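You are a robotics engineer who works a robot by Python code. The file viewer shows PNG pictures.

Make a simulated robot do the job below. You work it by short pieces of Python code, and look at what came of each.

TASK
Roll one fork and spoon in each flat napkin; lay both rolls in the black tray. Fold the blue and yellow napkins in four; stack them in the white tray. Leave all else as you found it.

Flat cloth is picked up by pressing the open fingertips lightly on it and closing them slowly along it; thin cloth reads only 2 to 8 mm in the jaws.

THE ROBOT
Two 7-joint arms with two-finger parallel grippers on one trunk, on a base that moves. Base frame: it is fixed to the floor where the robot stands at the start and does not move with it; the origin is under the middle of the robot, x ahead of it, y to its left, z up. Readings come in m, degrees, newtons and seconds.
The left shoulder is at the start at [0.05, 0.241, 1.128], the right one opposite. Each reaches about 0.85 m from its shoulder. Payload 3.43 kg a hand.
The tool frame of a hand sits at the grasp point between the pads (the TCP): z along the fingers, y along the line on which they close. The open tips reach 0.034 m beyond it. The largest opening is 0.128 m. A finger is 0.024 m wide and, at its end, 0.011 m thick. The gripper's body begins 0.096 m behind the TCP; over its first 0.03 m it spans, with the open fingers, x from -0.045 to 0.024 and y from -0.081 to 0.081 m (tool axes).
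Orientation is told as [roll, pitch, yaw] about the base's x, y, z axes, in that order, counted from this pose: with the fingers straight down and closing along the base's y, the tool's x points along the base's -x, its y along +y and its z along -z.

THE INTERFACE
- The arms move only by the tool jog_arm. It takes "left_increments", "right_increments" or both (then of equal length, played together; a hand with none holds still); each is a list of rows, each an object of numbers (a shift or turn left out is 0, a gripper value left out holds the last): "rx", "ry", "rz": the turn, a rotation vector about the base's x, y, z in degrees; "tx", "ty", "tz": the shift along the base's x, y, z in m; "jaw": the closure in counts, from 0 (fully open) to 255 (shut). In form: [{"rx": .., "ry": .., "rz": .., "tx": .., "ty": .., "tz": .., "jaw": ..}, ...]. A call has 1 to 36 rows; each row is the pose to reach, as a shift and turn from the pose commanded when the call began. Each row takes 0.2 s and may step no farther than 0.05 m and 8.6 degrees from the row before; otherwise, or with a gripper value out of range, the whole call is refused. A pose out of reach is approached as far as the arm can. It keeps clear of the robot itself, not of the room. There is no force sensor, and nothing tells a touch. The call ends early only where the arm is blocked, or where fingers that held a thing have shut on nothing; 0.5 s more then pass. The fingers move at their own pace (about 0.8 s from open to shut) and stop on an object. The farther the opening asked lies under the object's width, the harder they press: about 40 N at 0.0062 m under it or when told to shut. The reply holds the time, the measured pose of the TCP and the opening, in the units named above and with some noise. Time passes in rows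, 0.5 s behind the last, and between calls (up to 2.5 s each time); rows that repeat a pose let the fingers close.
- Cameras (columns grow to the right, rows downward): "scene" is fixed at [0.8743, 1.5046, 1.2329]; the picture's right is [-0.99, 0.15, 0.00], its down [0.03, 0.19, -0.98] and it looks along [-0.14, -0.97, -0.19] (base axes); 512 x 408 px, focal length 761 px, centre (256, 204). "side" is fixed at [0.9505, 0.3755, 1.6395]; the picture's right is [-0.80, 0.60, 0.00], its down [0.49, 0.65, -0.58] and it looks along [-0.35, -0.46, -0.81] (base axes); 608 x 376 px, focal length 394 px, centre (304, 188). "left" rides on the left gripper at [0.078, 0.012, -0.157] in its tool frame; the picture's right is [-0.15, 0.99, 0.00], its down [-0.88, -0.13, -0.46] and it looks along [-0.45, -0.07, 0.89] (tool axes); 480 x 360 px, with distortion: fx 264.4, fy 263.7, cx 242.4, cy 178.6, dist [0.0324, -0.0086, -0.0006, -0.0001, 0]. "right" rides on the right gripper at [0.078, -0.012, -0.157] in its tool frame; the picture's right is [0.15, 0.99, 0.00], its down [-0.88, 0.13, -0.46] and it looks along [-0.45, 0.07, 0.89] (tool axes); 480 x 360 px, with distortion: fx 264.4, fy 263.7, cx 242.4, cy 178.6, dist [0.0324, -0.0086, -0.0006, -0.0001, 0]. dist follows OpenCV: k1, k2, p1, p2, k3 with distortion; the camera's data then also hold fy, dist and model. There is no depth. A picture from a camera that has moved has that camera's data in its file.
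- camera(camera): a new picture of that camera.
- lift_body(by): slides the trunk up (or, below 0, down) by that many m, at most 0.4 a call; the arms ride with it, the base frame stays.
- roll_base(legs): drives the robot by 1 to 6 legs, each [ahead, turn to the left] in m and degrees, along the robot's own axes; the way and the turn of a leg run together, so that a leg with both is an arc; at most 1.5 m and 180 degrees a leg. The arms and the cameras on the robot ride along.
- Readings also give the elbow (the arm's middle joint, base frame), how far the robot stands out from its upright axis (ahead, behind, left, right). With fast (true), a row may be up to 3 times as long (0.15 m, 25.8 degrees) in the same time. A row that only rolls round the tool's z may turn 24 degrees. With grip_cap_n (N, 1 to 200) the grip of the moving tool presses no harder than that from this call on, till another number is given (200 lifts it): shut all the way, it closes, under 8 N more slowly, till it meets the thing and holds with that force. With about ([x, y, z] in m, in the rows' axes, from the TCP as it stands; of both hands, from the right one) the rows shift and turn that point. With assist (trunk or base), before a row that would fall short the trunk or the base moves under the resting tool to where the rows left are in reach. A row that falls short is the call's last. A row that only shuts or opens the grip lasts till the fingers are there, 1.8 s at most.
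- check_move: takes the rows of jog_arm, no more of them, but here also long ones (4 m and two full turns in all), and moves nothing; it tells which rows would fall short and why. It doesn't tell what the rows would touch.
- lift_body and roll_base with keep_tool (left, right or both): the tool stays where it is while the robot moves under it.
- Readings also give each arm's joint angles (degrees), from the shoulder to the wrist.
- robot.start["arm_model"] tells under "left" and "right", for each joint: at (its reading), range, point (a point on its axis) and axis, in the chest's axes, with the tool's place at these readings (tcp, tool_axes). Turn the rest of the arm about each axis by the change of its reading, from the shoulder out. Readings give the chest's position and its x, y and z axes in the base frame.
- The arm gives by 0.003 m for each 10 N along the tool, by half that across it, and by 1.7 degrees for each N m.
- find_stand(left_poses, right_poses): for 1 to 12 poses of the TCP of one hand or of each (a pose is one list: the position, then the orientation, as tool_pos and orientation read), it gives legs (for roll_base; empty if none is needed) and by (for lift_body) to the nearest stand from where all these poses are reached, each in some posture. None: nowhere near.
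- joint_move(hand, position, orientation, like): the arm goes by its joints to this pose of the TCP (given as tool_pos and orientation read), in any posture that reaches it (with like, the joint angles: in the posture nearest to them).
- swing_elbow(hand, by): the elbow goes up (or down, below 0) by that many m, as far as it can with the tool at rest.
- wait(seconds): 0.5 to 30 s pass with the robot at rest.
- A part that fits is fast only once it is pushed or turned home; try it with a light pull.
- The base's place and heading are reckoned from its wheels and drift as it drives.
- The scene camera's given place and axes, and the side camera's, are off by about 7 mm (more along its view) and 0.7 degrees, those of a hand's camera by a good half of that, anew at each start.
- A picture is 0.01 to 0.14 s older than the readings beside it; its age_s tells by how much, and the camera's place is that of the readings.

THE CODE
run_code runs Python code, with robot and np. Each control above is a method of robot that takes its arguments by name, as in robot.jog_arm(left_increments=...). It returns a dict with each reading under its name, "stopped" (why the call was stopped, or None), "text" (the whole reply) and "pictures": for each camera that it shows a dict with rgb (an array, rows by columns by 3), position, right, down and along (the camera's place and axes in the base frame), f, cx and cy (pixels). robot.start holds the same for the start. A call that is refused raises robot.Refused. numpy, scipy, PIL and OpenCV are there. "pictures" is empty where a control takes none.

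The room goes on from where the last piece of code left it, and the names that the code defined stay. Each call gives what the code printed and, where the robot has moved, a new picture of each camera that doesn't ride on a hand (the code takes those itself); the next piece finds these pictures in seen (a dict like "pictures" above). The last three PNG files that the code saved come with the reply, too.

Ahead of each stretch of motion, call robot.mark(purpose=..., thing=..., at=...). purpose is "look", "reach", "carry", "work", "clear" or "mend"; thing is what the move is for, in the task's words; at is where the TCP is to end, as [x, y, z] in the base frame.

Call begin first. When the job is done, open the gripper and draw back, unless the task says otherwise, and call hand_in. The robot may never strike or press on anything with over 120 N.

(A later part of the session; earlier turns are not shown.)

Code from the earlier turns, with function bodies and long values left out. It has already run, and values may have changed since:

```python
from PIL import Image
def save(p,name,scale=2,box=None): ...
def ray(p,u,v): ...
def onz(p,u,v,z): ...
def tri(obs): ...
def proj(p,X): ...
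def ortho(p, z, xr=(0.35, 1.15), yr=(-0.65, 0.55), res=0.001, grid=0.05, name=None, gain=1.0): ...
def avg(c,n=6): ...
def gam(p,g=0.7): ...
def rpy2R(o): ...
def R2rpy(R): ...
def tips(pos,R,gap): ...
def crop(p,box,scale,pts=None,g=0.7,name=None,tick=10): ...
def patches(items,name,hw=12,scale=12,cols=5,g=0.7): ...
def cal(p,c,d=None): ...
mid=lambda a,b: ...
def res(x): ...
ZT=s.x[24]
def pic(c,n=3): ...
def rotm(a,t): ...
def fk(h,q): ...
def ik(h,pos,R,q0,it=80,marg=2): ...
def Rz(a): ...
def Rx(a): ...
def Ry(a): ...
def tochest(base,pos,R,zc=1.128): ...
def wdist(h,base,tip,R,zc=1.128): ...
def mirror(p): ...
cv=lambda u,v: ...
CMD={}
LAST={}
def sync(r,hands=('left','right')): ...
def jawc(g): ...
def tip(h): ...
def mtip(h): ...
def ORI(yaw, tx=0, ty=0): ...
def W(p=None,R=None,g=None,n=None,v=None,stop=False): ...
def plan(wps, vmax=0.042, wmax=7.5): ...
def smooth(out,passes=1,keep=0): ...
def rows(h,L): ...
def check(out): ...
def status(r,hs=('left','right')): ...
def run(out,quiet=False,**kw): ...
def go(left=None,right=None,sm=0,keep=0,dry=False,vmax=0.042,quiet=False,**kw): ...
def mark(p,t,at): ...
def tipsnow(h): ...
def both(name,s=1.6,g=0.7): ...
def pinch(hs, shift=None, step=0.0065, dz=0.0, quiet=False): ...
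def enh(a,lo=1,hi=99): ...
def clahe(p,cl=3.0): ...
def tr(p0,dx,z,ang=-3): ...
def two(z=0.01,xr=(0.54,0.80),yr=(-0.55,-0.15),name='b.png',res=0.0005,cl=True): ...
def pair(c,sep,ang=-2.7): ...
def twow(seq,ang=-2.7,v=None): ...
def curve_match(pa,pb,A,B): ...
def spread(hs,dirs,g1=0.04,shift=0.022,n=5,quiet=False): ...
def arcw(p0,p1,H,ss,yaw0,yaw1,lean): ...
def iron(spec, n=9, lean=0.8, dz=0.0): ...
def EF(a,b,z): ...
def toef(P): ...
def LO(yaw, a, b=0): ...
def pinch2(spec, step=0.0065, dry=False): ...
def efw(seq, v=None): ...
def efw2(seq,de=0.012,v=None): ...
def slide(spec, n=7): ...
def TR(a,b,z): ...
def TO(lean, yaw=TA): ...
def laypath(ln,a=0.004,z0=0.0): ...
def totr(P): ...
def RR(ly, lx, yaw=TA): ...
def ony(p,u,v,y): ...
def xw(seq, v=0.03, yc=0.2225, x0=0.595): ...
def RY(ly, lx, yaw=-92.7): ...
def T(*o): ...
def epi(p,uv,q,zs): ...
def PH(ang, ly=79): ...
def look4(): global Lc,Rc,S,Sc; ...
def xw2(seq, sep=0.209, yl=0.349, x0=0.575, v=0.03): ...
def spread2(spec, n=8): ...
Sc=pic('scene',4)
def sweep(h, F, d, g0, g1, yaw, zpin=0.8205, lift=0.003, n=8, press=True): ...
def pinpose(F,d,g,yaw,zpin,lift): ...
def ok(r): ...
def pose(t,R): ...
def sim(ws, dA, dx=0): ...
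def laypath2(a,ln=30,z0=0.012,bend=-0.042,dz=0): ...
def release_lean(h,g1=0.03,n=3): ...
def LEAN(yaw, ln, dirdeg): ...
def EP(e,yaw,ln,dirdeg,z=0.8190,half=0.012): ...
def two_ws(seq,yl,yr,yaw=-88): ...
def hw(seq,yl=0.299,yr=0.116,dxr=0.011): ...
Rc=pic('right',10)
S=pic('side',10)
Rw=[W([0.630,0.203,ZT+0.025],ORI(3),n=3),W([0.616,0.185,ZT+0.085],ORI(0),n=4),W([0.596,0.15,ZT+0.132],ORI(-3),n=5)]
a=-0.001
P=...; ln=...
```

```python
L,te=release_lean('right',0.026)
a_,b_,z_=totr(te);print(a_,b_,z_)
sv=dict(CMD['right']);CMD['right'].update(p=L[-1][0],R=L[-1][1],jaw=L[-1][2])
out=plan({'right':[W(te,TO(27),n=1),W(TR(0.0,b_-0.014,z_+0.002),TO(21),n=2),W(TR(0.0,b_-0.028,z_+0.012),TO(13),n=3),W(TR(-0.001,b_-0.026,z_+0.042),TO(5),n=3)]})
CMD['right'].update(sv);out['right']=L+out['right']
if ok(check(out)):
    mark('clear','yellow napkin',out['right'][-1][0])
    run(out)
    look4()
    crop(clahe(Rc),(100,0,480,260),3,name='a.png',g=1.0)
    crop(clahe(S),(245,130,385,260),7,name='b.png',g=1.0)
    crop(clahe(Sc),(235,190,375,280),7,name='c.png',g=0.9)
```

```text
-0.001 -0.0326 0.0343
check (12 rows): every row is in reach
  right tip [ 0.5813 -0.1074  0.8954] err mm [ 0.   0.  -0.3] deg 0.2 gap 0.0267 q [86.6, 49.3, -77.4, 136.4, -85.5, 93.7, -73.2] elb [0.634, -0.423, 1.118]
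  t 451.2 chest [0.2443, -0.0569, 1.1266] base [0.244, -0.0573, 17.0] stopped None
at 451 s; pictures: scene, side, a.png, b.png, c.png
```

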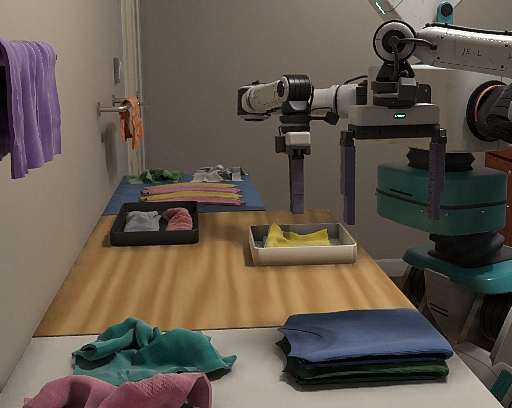

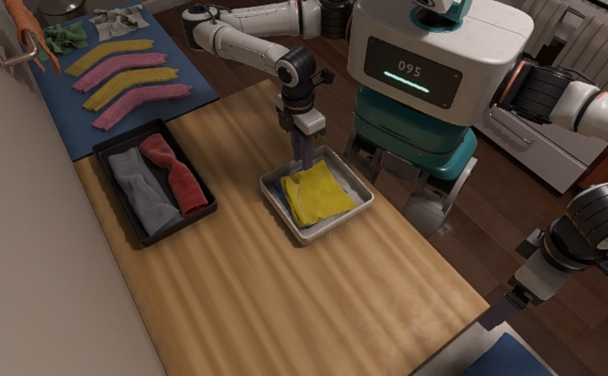

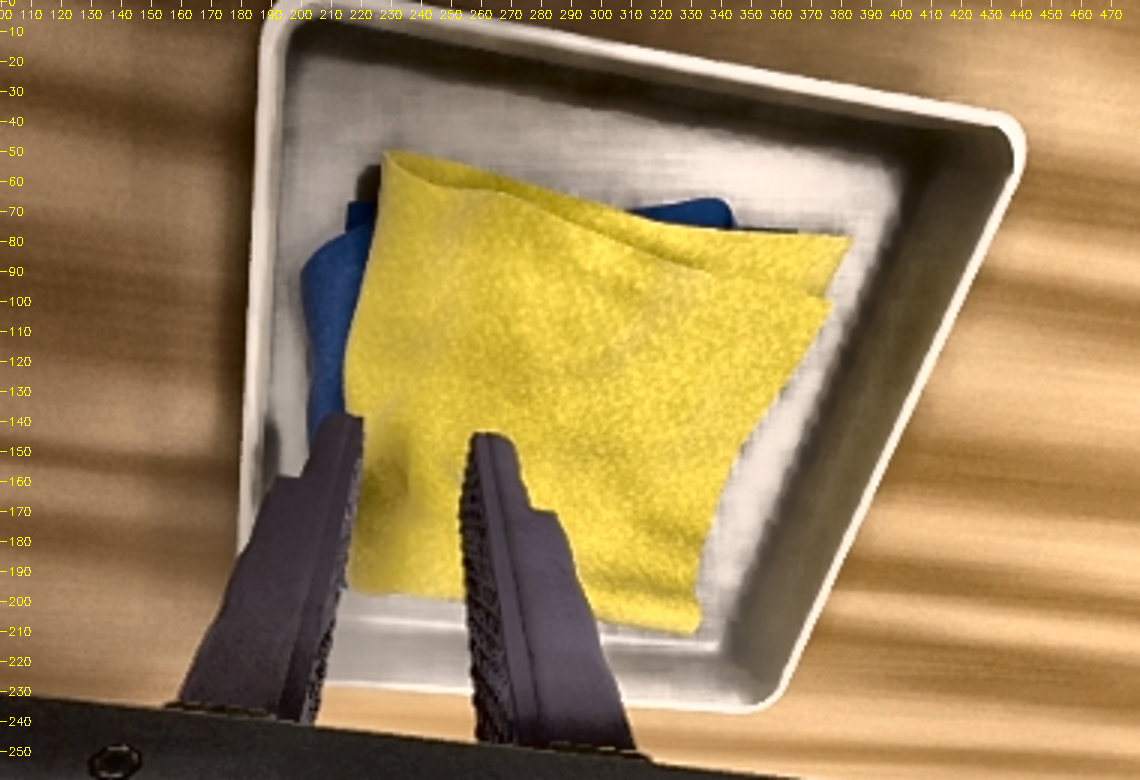

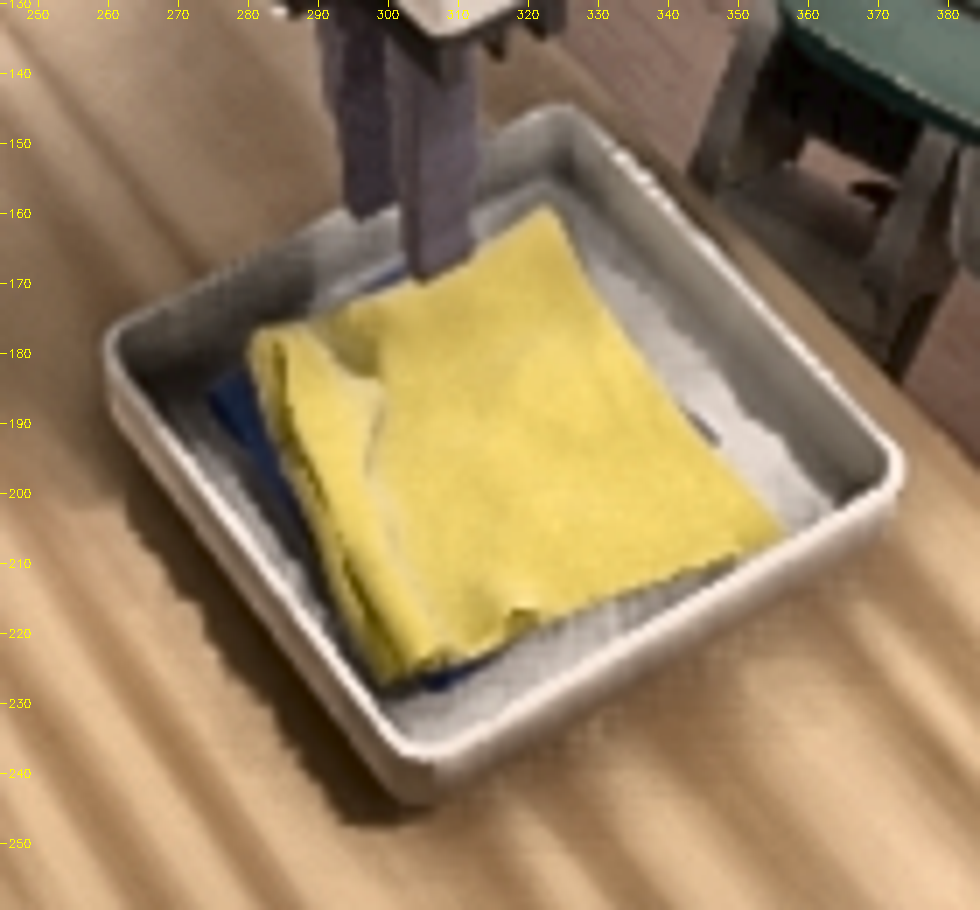

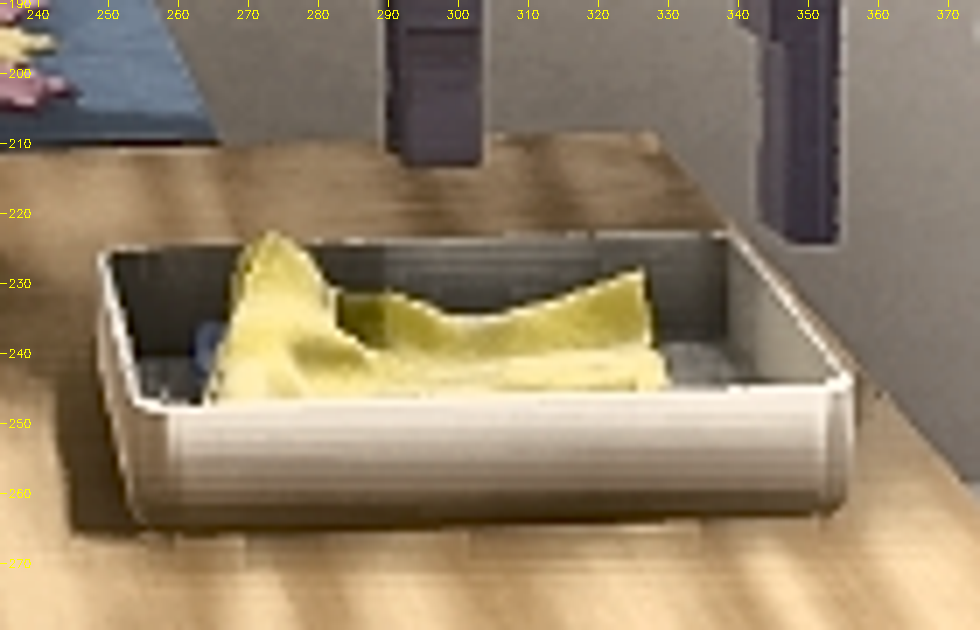

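```python
print('far',T((Sc,274,223),(S,283,177)));print('near',T((Sc,326,228),(S,323,159)),T((Rc,228,50),(Sc,326,228)))
print('end far',T((Rc,331,210),(S,303,225)),'end near',T((Rc,383,79),(S,356,205)))
Image.fromarray(np.hstack([ortho(clahe(p),ZT+0.02,xr=(0.46,0.72),yr=(-0.18,0.08),res=0.0004,grid=0.02) for p in (Rc,S)])).save('a.png')
```

```text
far (array([ 0.6304, -0.1181,  0.0507]), [0.0025, 0.0025])
near (array([ 0.5118, -0.1123,  0.0368]), [0.0004, 0.0004]) (array([ 0.5106, -0.119 ,  0.0351]), [0.0001, 0.0001])
end far (array([0.6654, 0.0094, 0.0254]), [0.0019, 0.0019]) end near (array([0.5227, 0.0326, 0.0077]), [0.0003, 0.0003])
at 451 s; pictures: a.png
```

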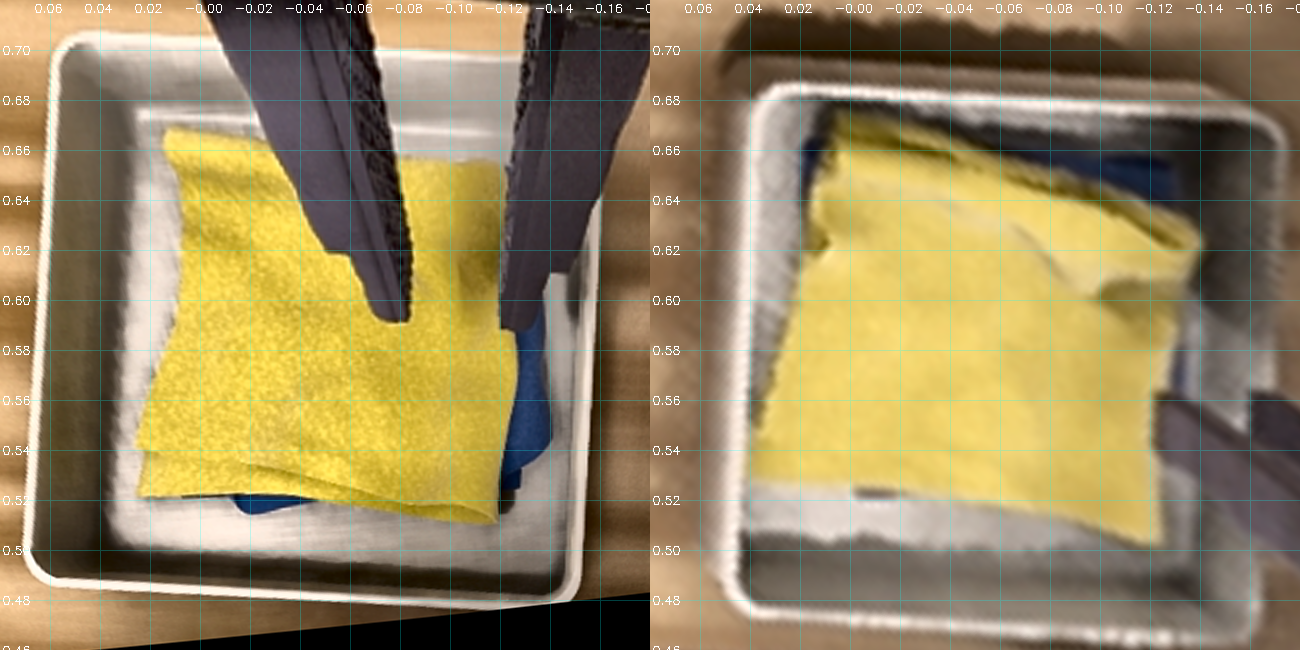

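```python
c=np.array([0.579,-0.103,ZT])
Rw=[W(c+[0.001,-0.002,0.075],RR(2,0,-35),g=0.042,n=4),W(c+[0,0,0.07],ORI(-68),g=0.058,n=4),W(c+[0,0,0.058],ORI(-93),g=0.07,n=3),W(c+[0,0,0.04],ORI(-93),g=0.088,n=2),W(c+[0,0,0.025],ORI(-93),g=0.098,n=2),W(c+[0,0,0.014],ORI(-93),n=2),W(c+[0,0,0.0088],ORI(-93),n=2)]
if ok(go(right=Rw,dry=True)):
    mark('work','yellow napkin',c+[0,0,0.043])
    go(right=Rw)
    look4()
    crop(clahe(Sc),(235,190,375,280),7,name='a.png',g=0.9)
    Ru=[W(c+[0,0,0.03],ORI(-93),n=2),W(c+[0.004,-0.012,0.085],ORI(-93),g=0.11,n=3)]
    mark('clear','yellow napkin',c+[0.004,-0.012,0.119])
    go(right=Ru)
    look4()
    crop(clahe(S),(245,130,385,260),7,name='b.png',g=1.0)
    crop(clahe(Sc),(235,190,375,280),7,name='c.png',g=0.9)
```

```text
check (22 rows): every row is in reach
  right tip [ 0.5795 -0.1026  0.8296] err mm [0.3 0.5 1.4] deg 0.4 gap 0.0975 q [83.7, 43.4, -89.4, 133.6, -96.1, 90.7, 20.2] elb [0.647, -0.394, 1.099]
  t 455.9 chest [0.2442, -0.0567, 1.1253] base [0.244, -0.0573, 17.0] stopped None
  right tip [ 0.5825 -0.1154  0.9049] err mm [-0.6 -0.4  0.5] deg 0.3 gap 0.1101 q [91.8, 46.1, -80.4, 134.1, -81.7, 97.0, 18.6] elb [0.642, -0.407, 1.136]
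  t 457.3 chest [0.2444, -0.0567, 1.1252] base [0.244, -0.0573, 17.0] stopped None
at 457 s; pictures: scene, side, a.png, b.png, c.png
```

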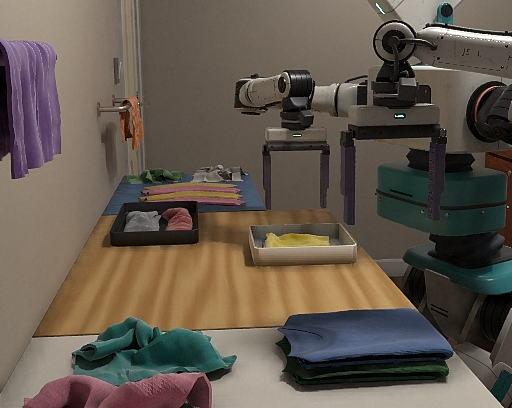

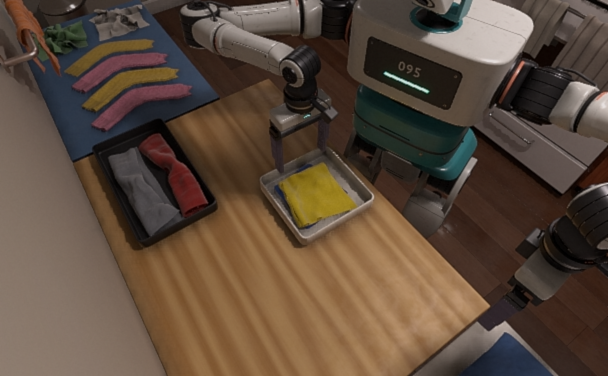

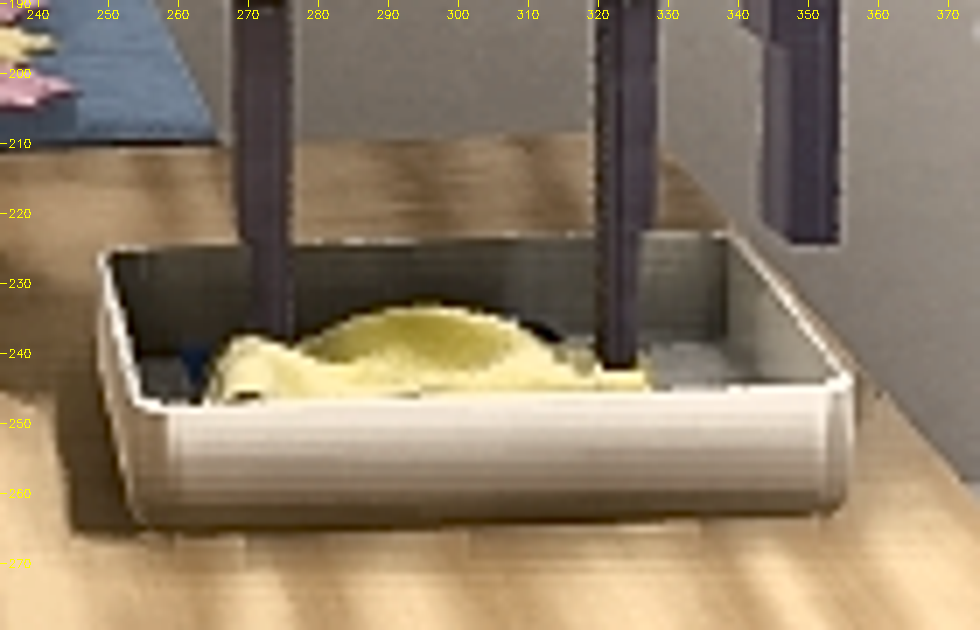

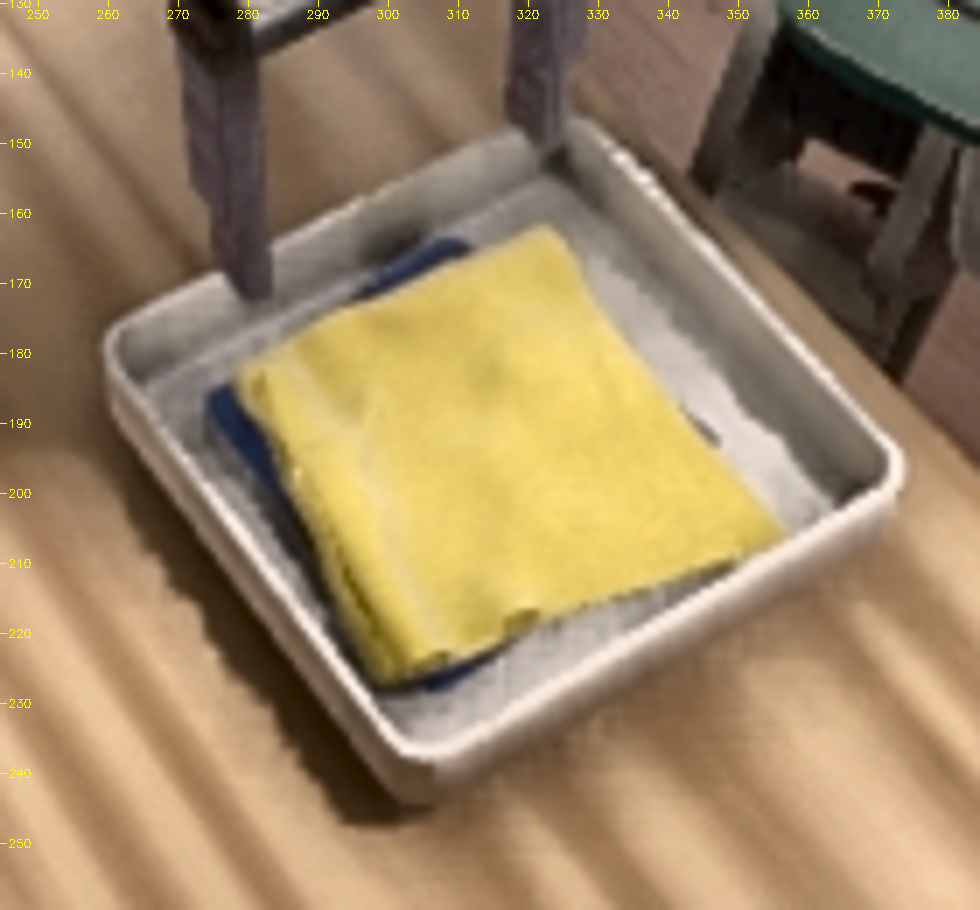

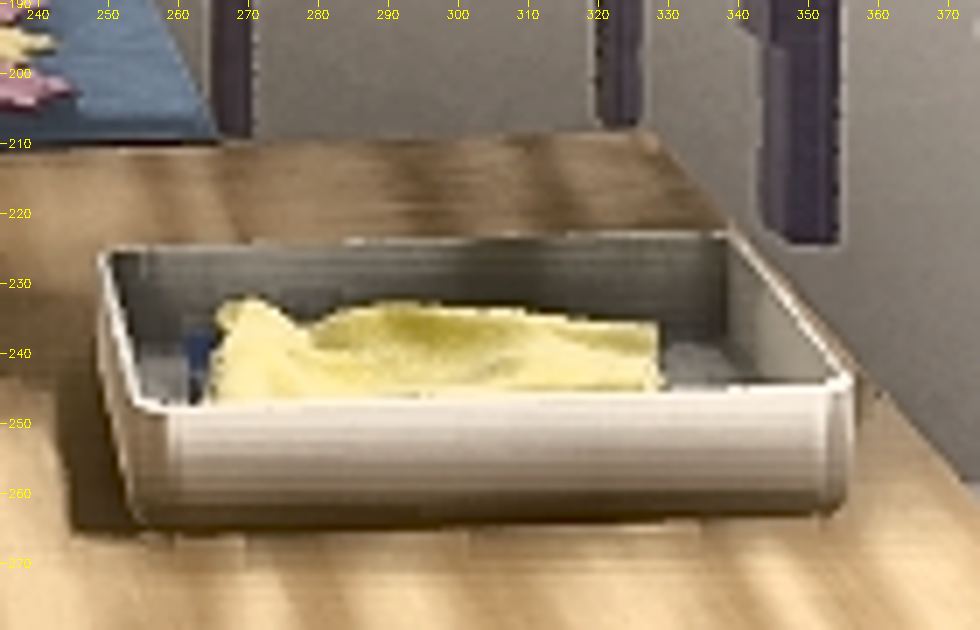

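```python
s0=robot.start['pictures'];print(s0.keys())
save(np.vstack([gam(s0['side'],0.8),gam(S,0.8)]),'a.png',1.9)
A=crop(s0['scene'],(0,150,512,408),2.4,g=0.8,tick=0);Bm=crop(Sc,(0,150,512,408),2.4,g=0.8,tick=0)
Image.fromarray(np.vstack([A,Bm])).save('b.png')
Image.fromarray(np.hstack([crop(clahe(S),(80,105,230,255),4.8,g=0.9,tick=0),crop(Rc,(60,0,420,300),2.4,g=1.0,tick=0)])).save('c.png')
```

```text
dict_keys(['scene', 'right', 'left', 'side'])
at 457 s; pictures: a.png, b.png, c.png
```

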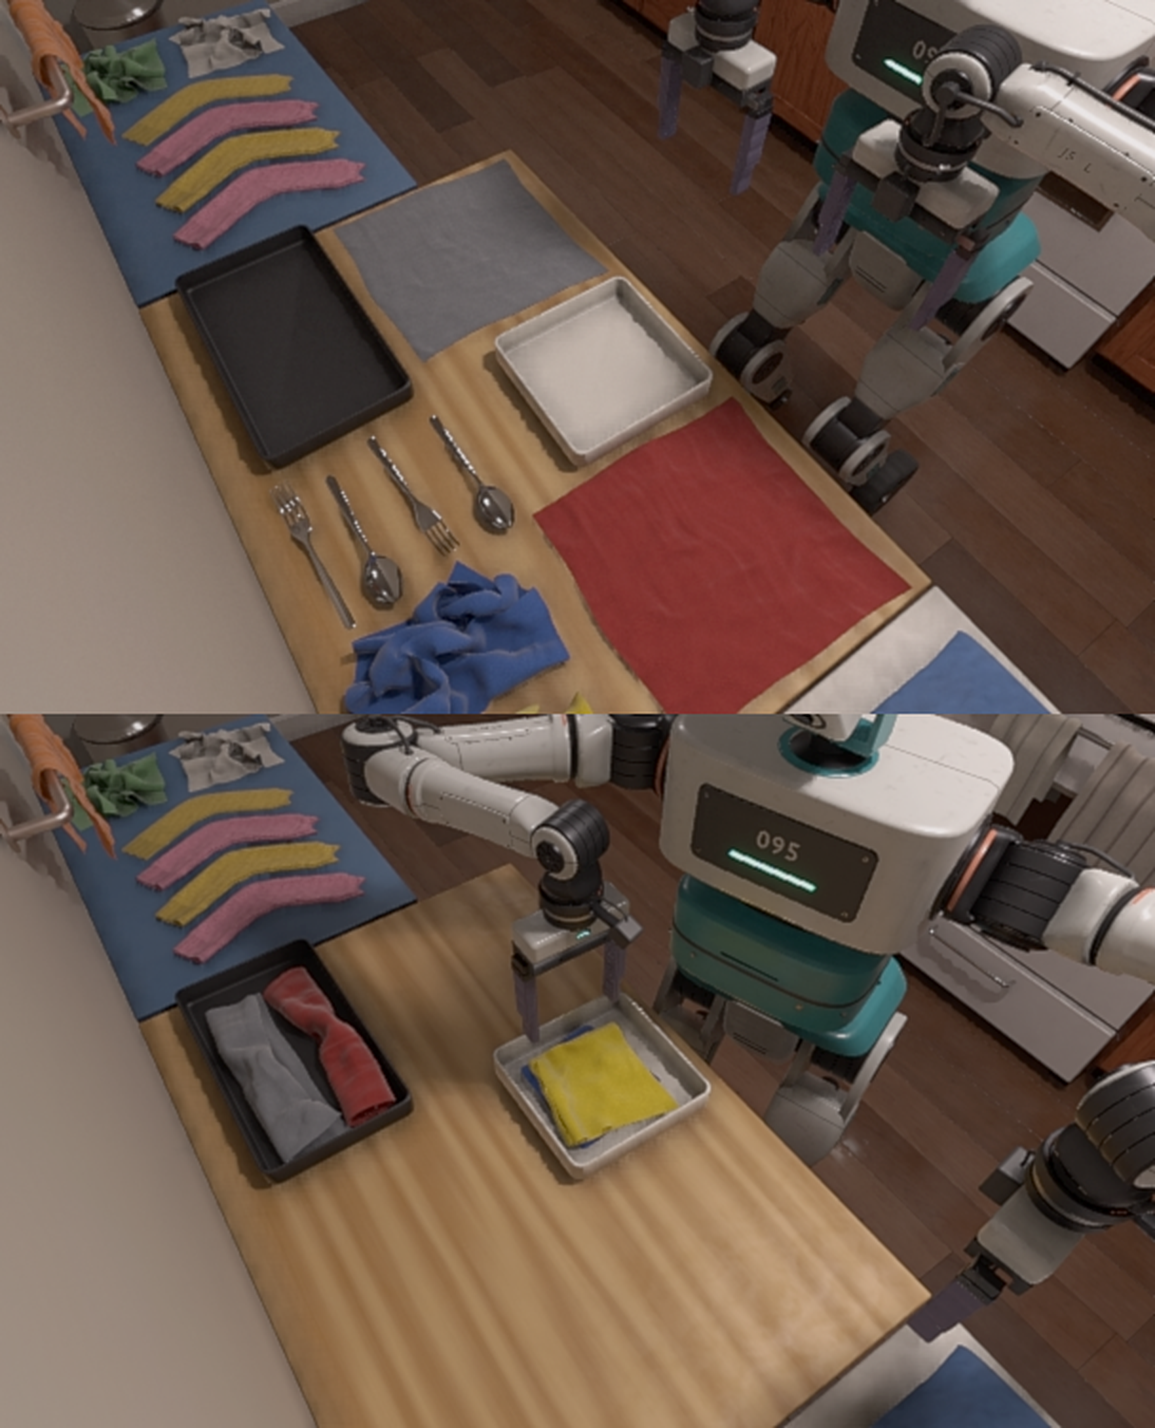

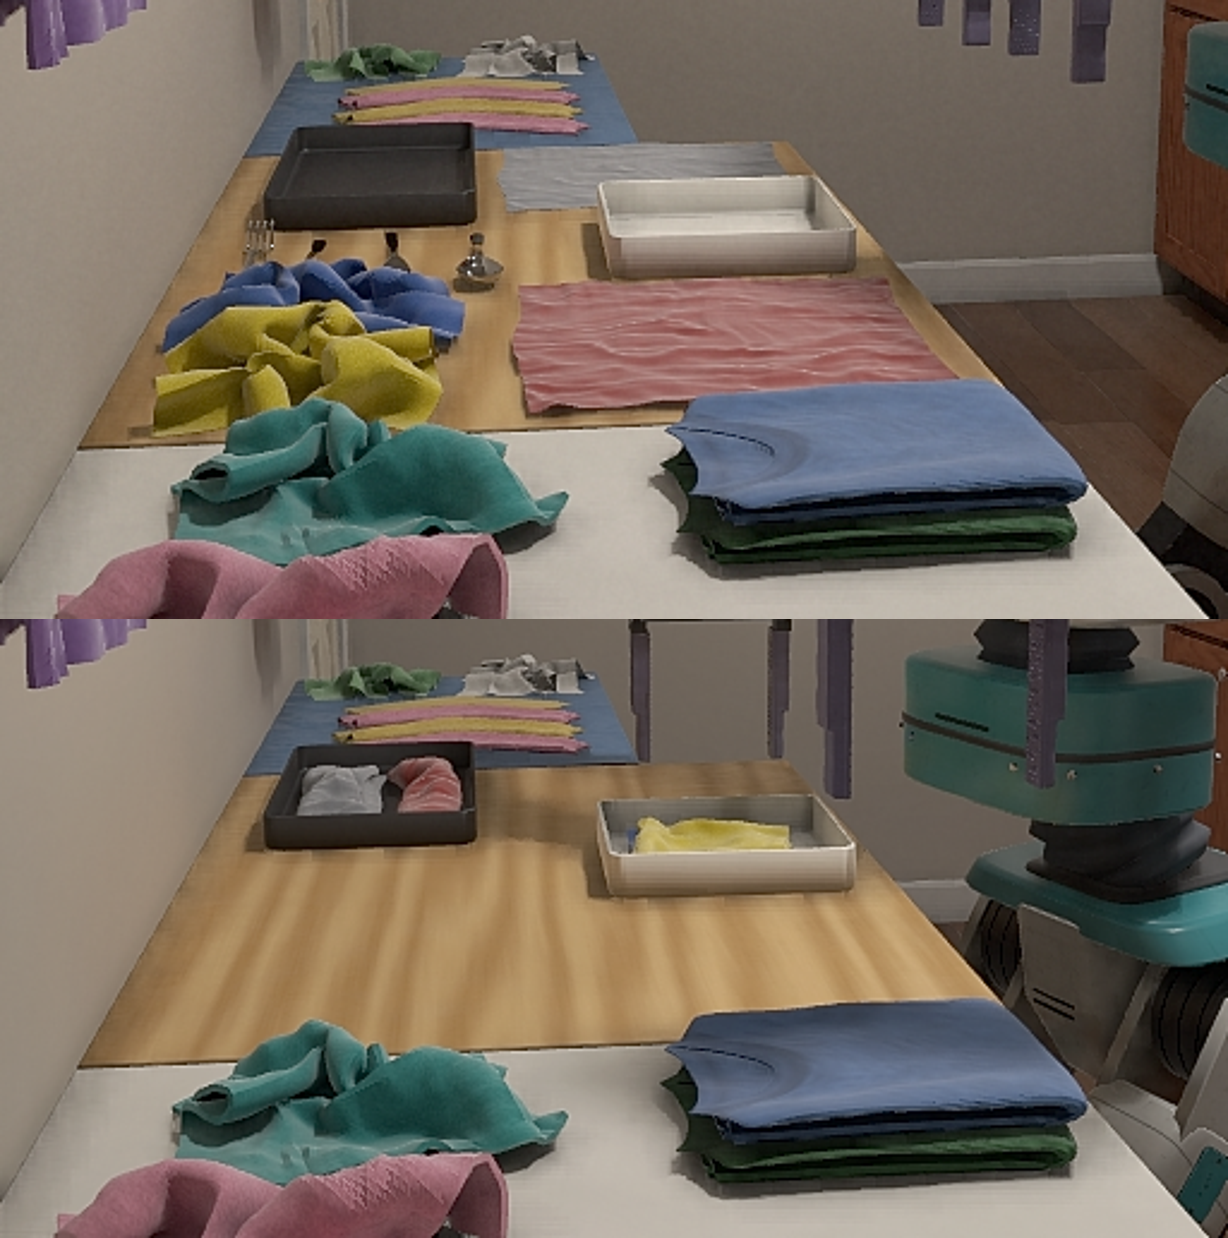

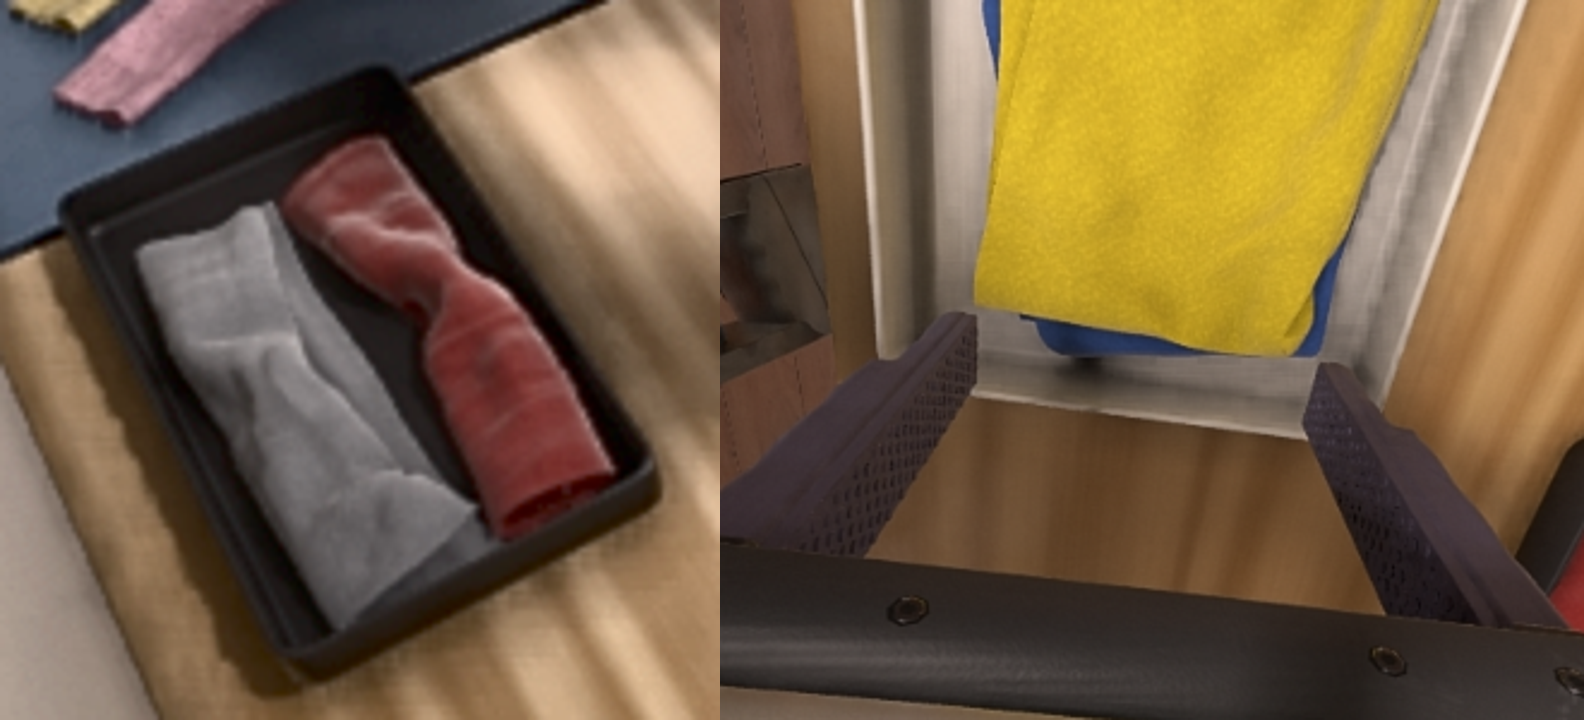

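```python
Rw=[W([0.592,-0.15,ZT+0.135],ORI(-92),g=0.126,n=2),W([0.605,-0.215,ZT+0.18],ORI(-90),n=3),W([0.61,-0.25,ZT+0.19],ORI(-90),n=2)]
if ok(go(right=Rw,dry=True)):
    mark('clear','yellow napkin',[0.61,-0.25,ZT+0.224])
    go(right=Rw)
    look4()
    Image.fromarray(ortho(S,ZT+0.02,xr=(0.44,1.02),yr=(-0.56,0.10),res=0.0006,grid=0.05,gain=1.5)).save('a.png')
    save(gam(Rc,0.9),'b.png',2)
    print(LAST['left_finger_gap'],LAST['right_finger_gap'])
```

```text
check (7 rows): every row is in reach
  right tip [ 0.6096 -0.2504  1.0094] err mm [-0.4 -0.6 -0. ] deg 0.3 gap 0.126 q [101.5, 72.4, -67.1, 130.5, -63.8, 112.3, -8.9] elb [0.549, -0.52, 1.156]
  t 459.2 chest [0.2444, -0.0566, 1.1262] base [0.244, -0.0573, 17.0] stopped None
0.1245 0.126
at 459 s; pictures: scene, side, a.png, b.png
```

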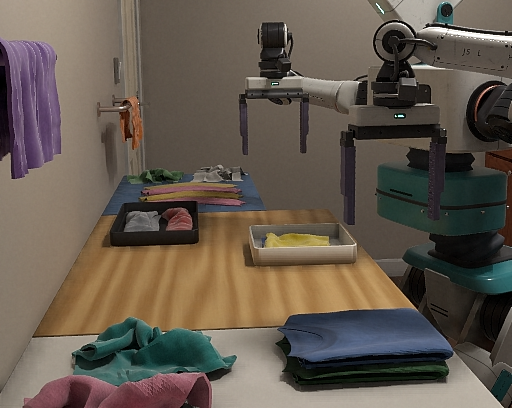

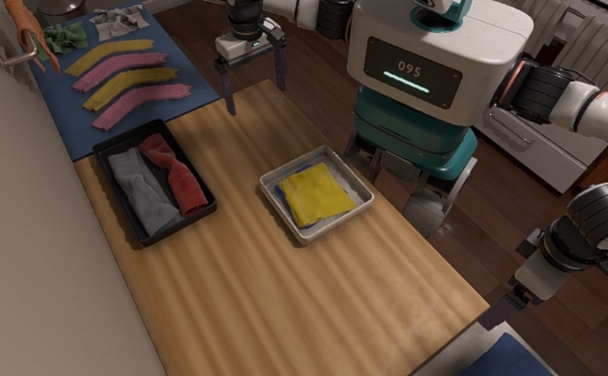

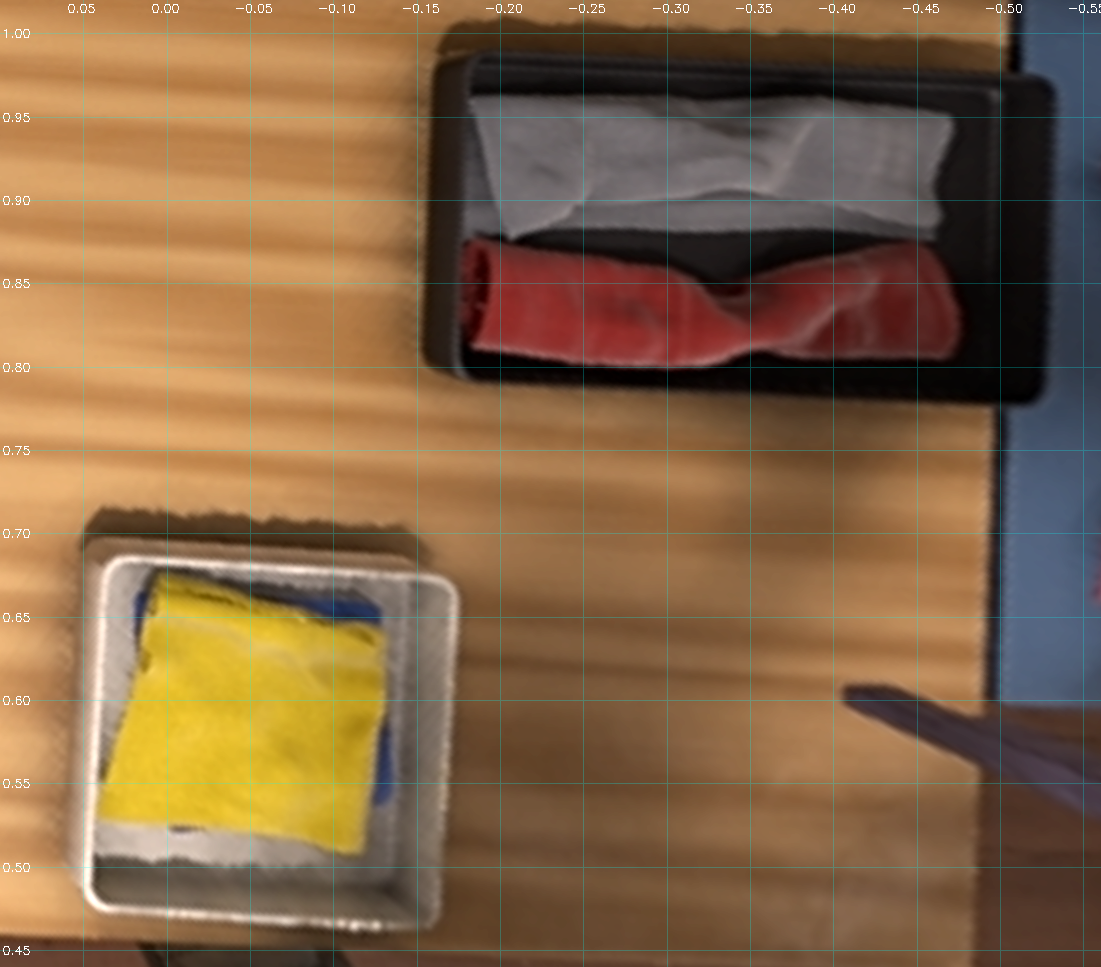

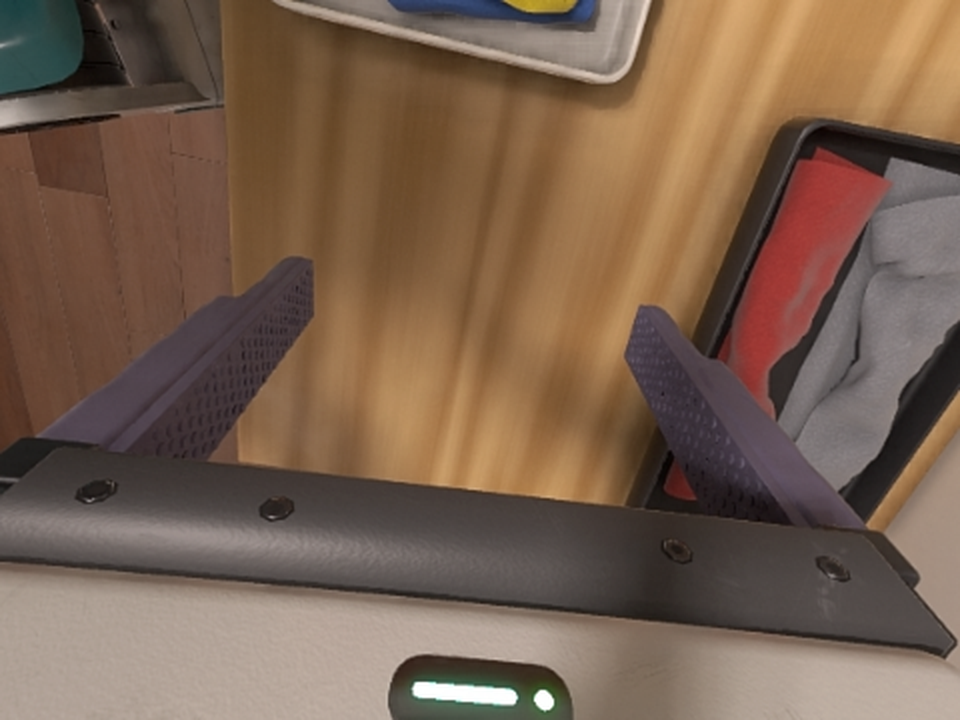

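Request:
hand_in()

```text
Handed in.
```

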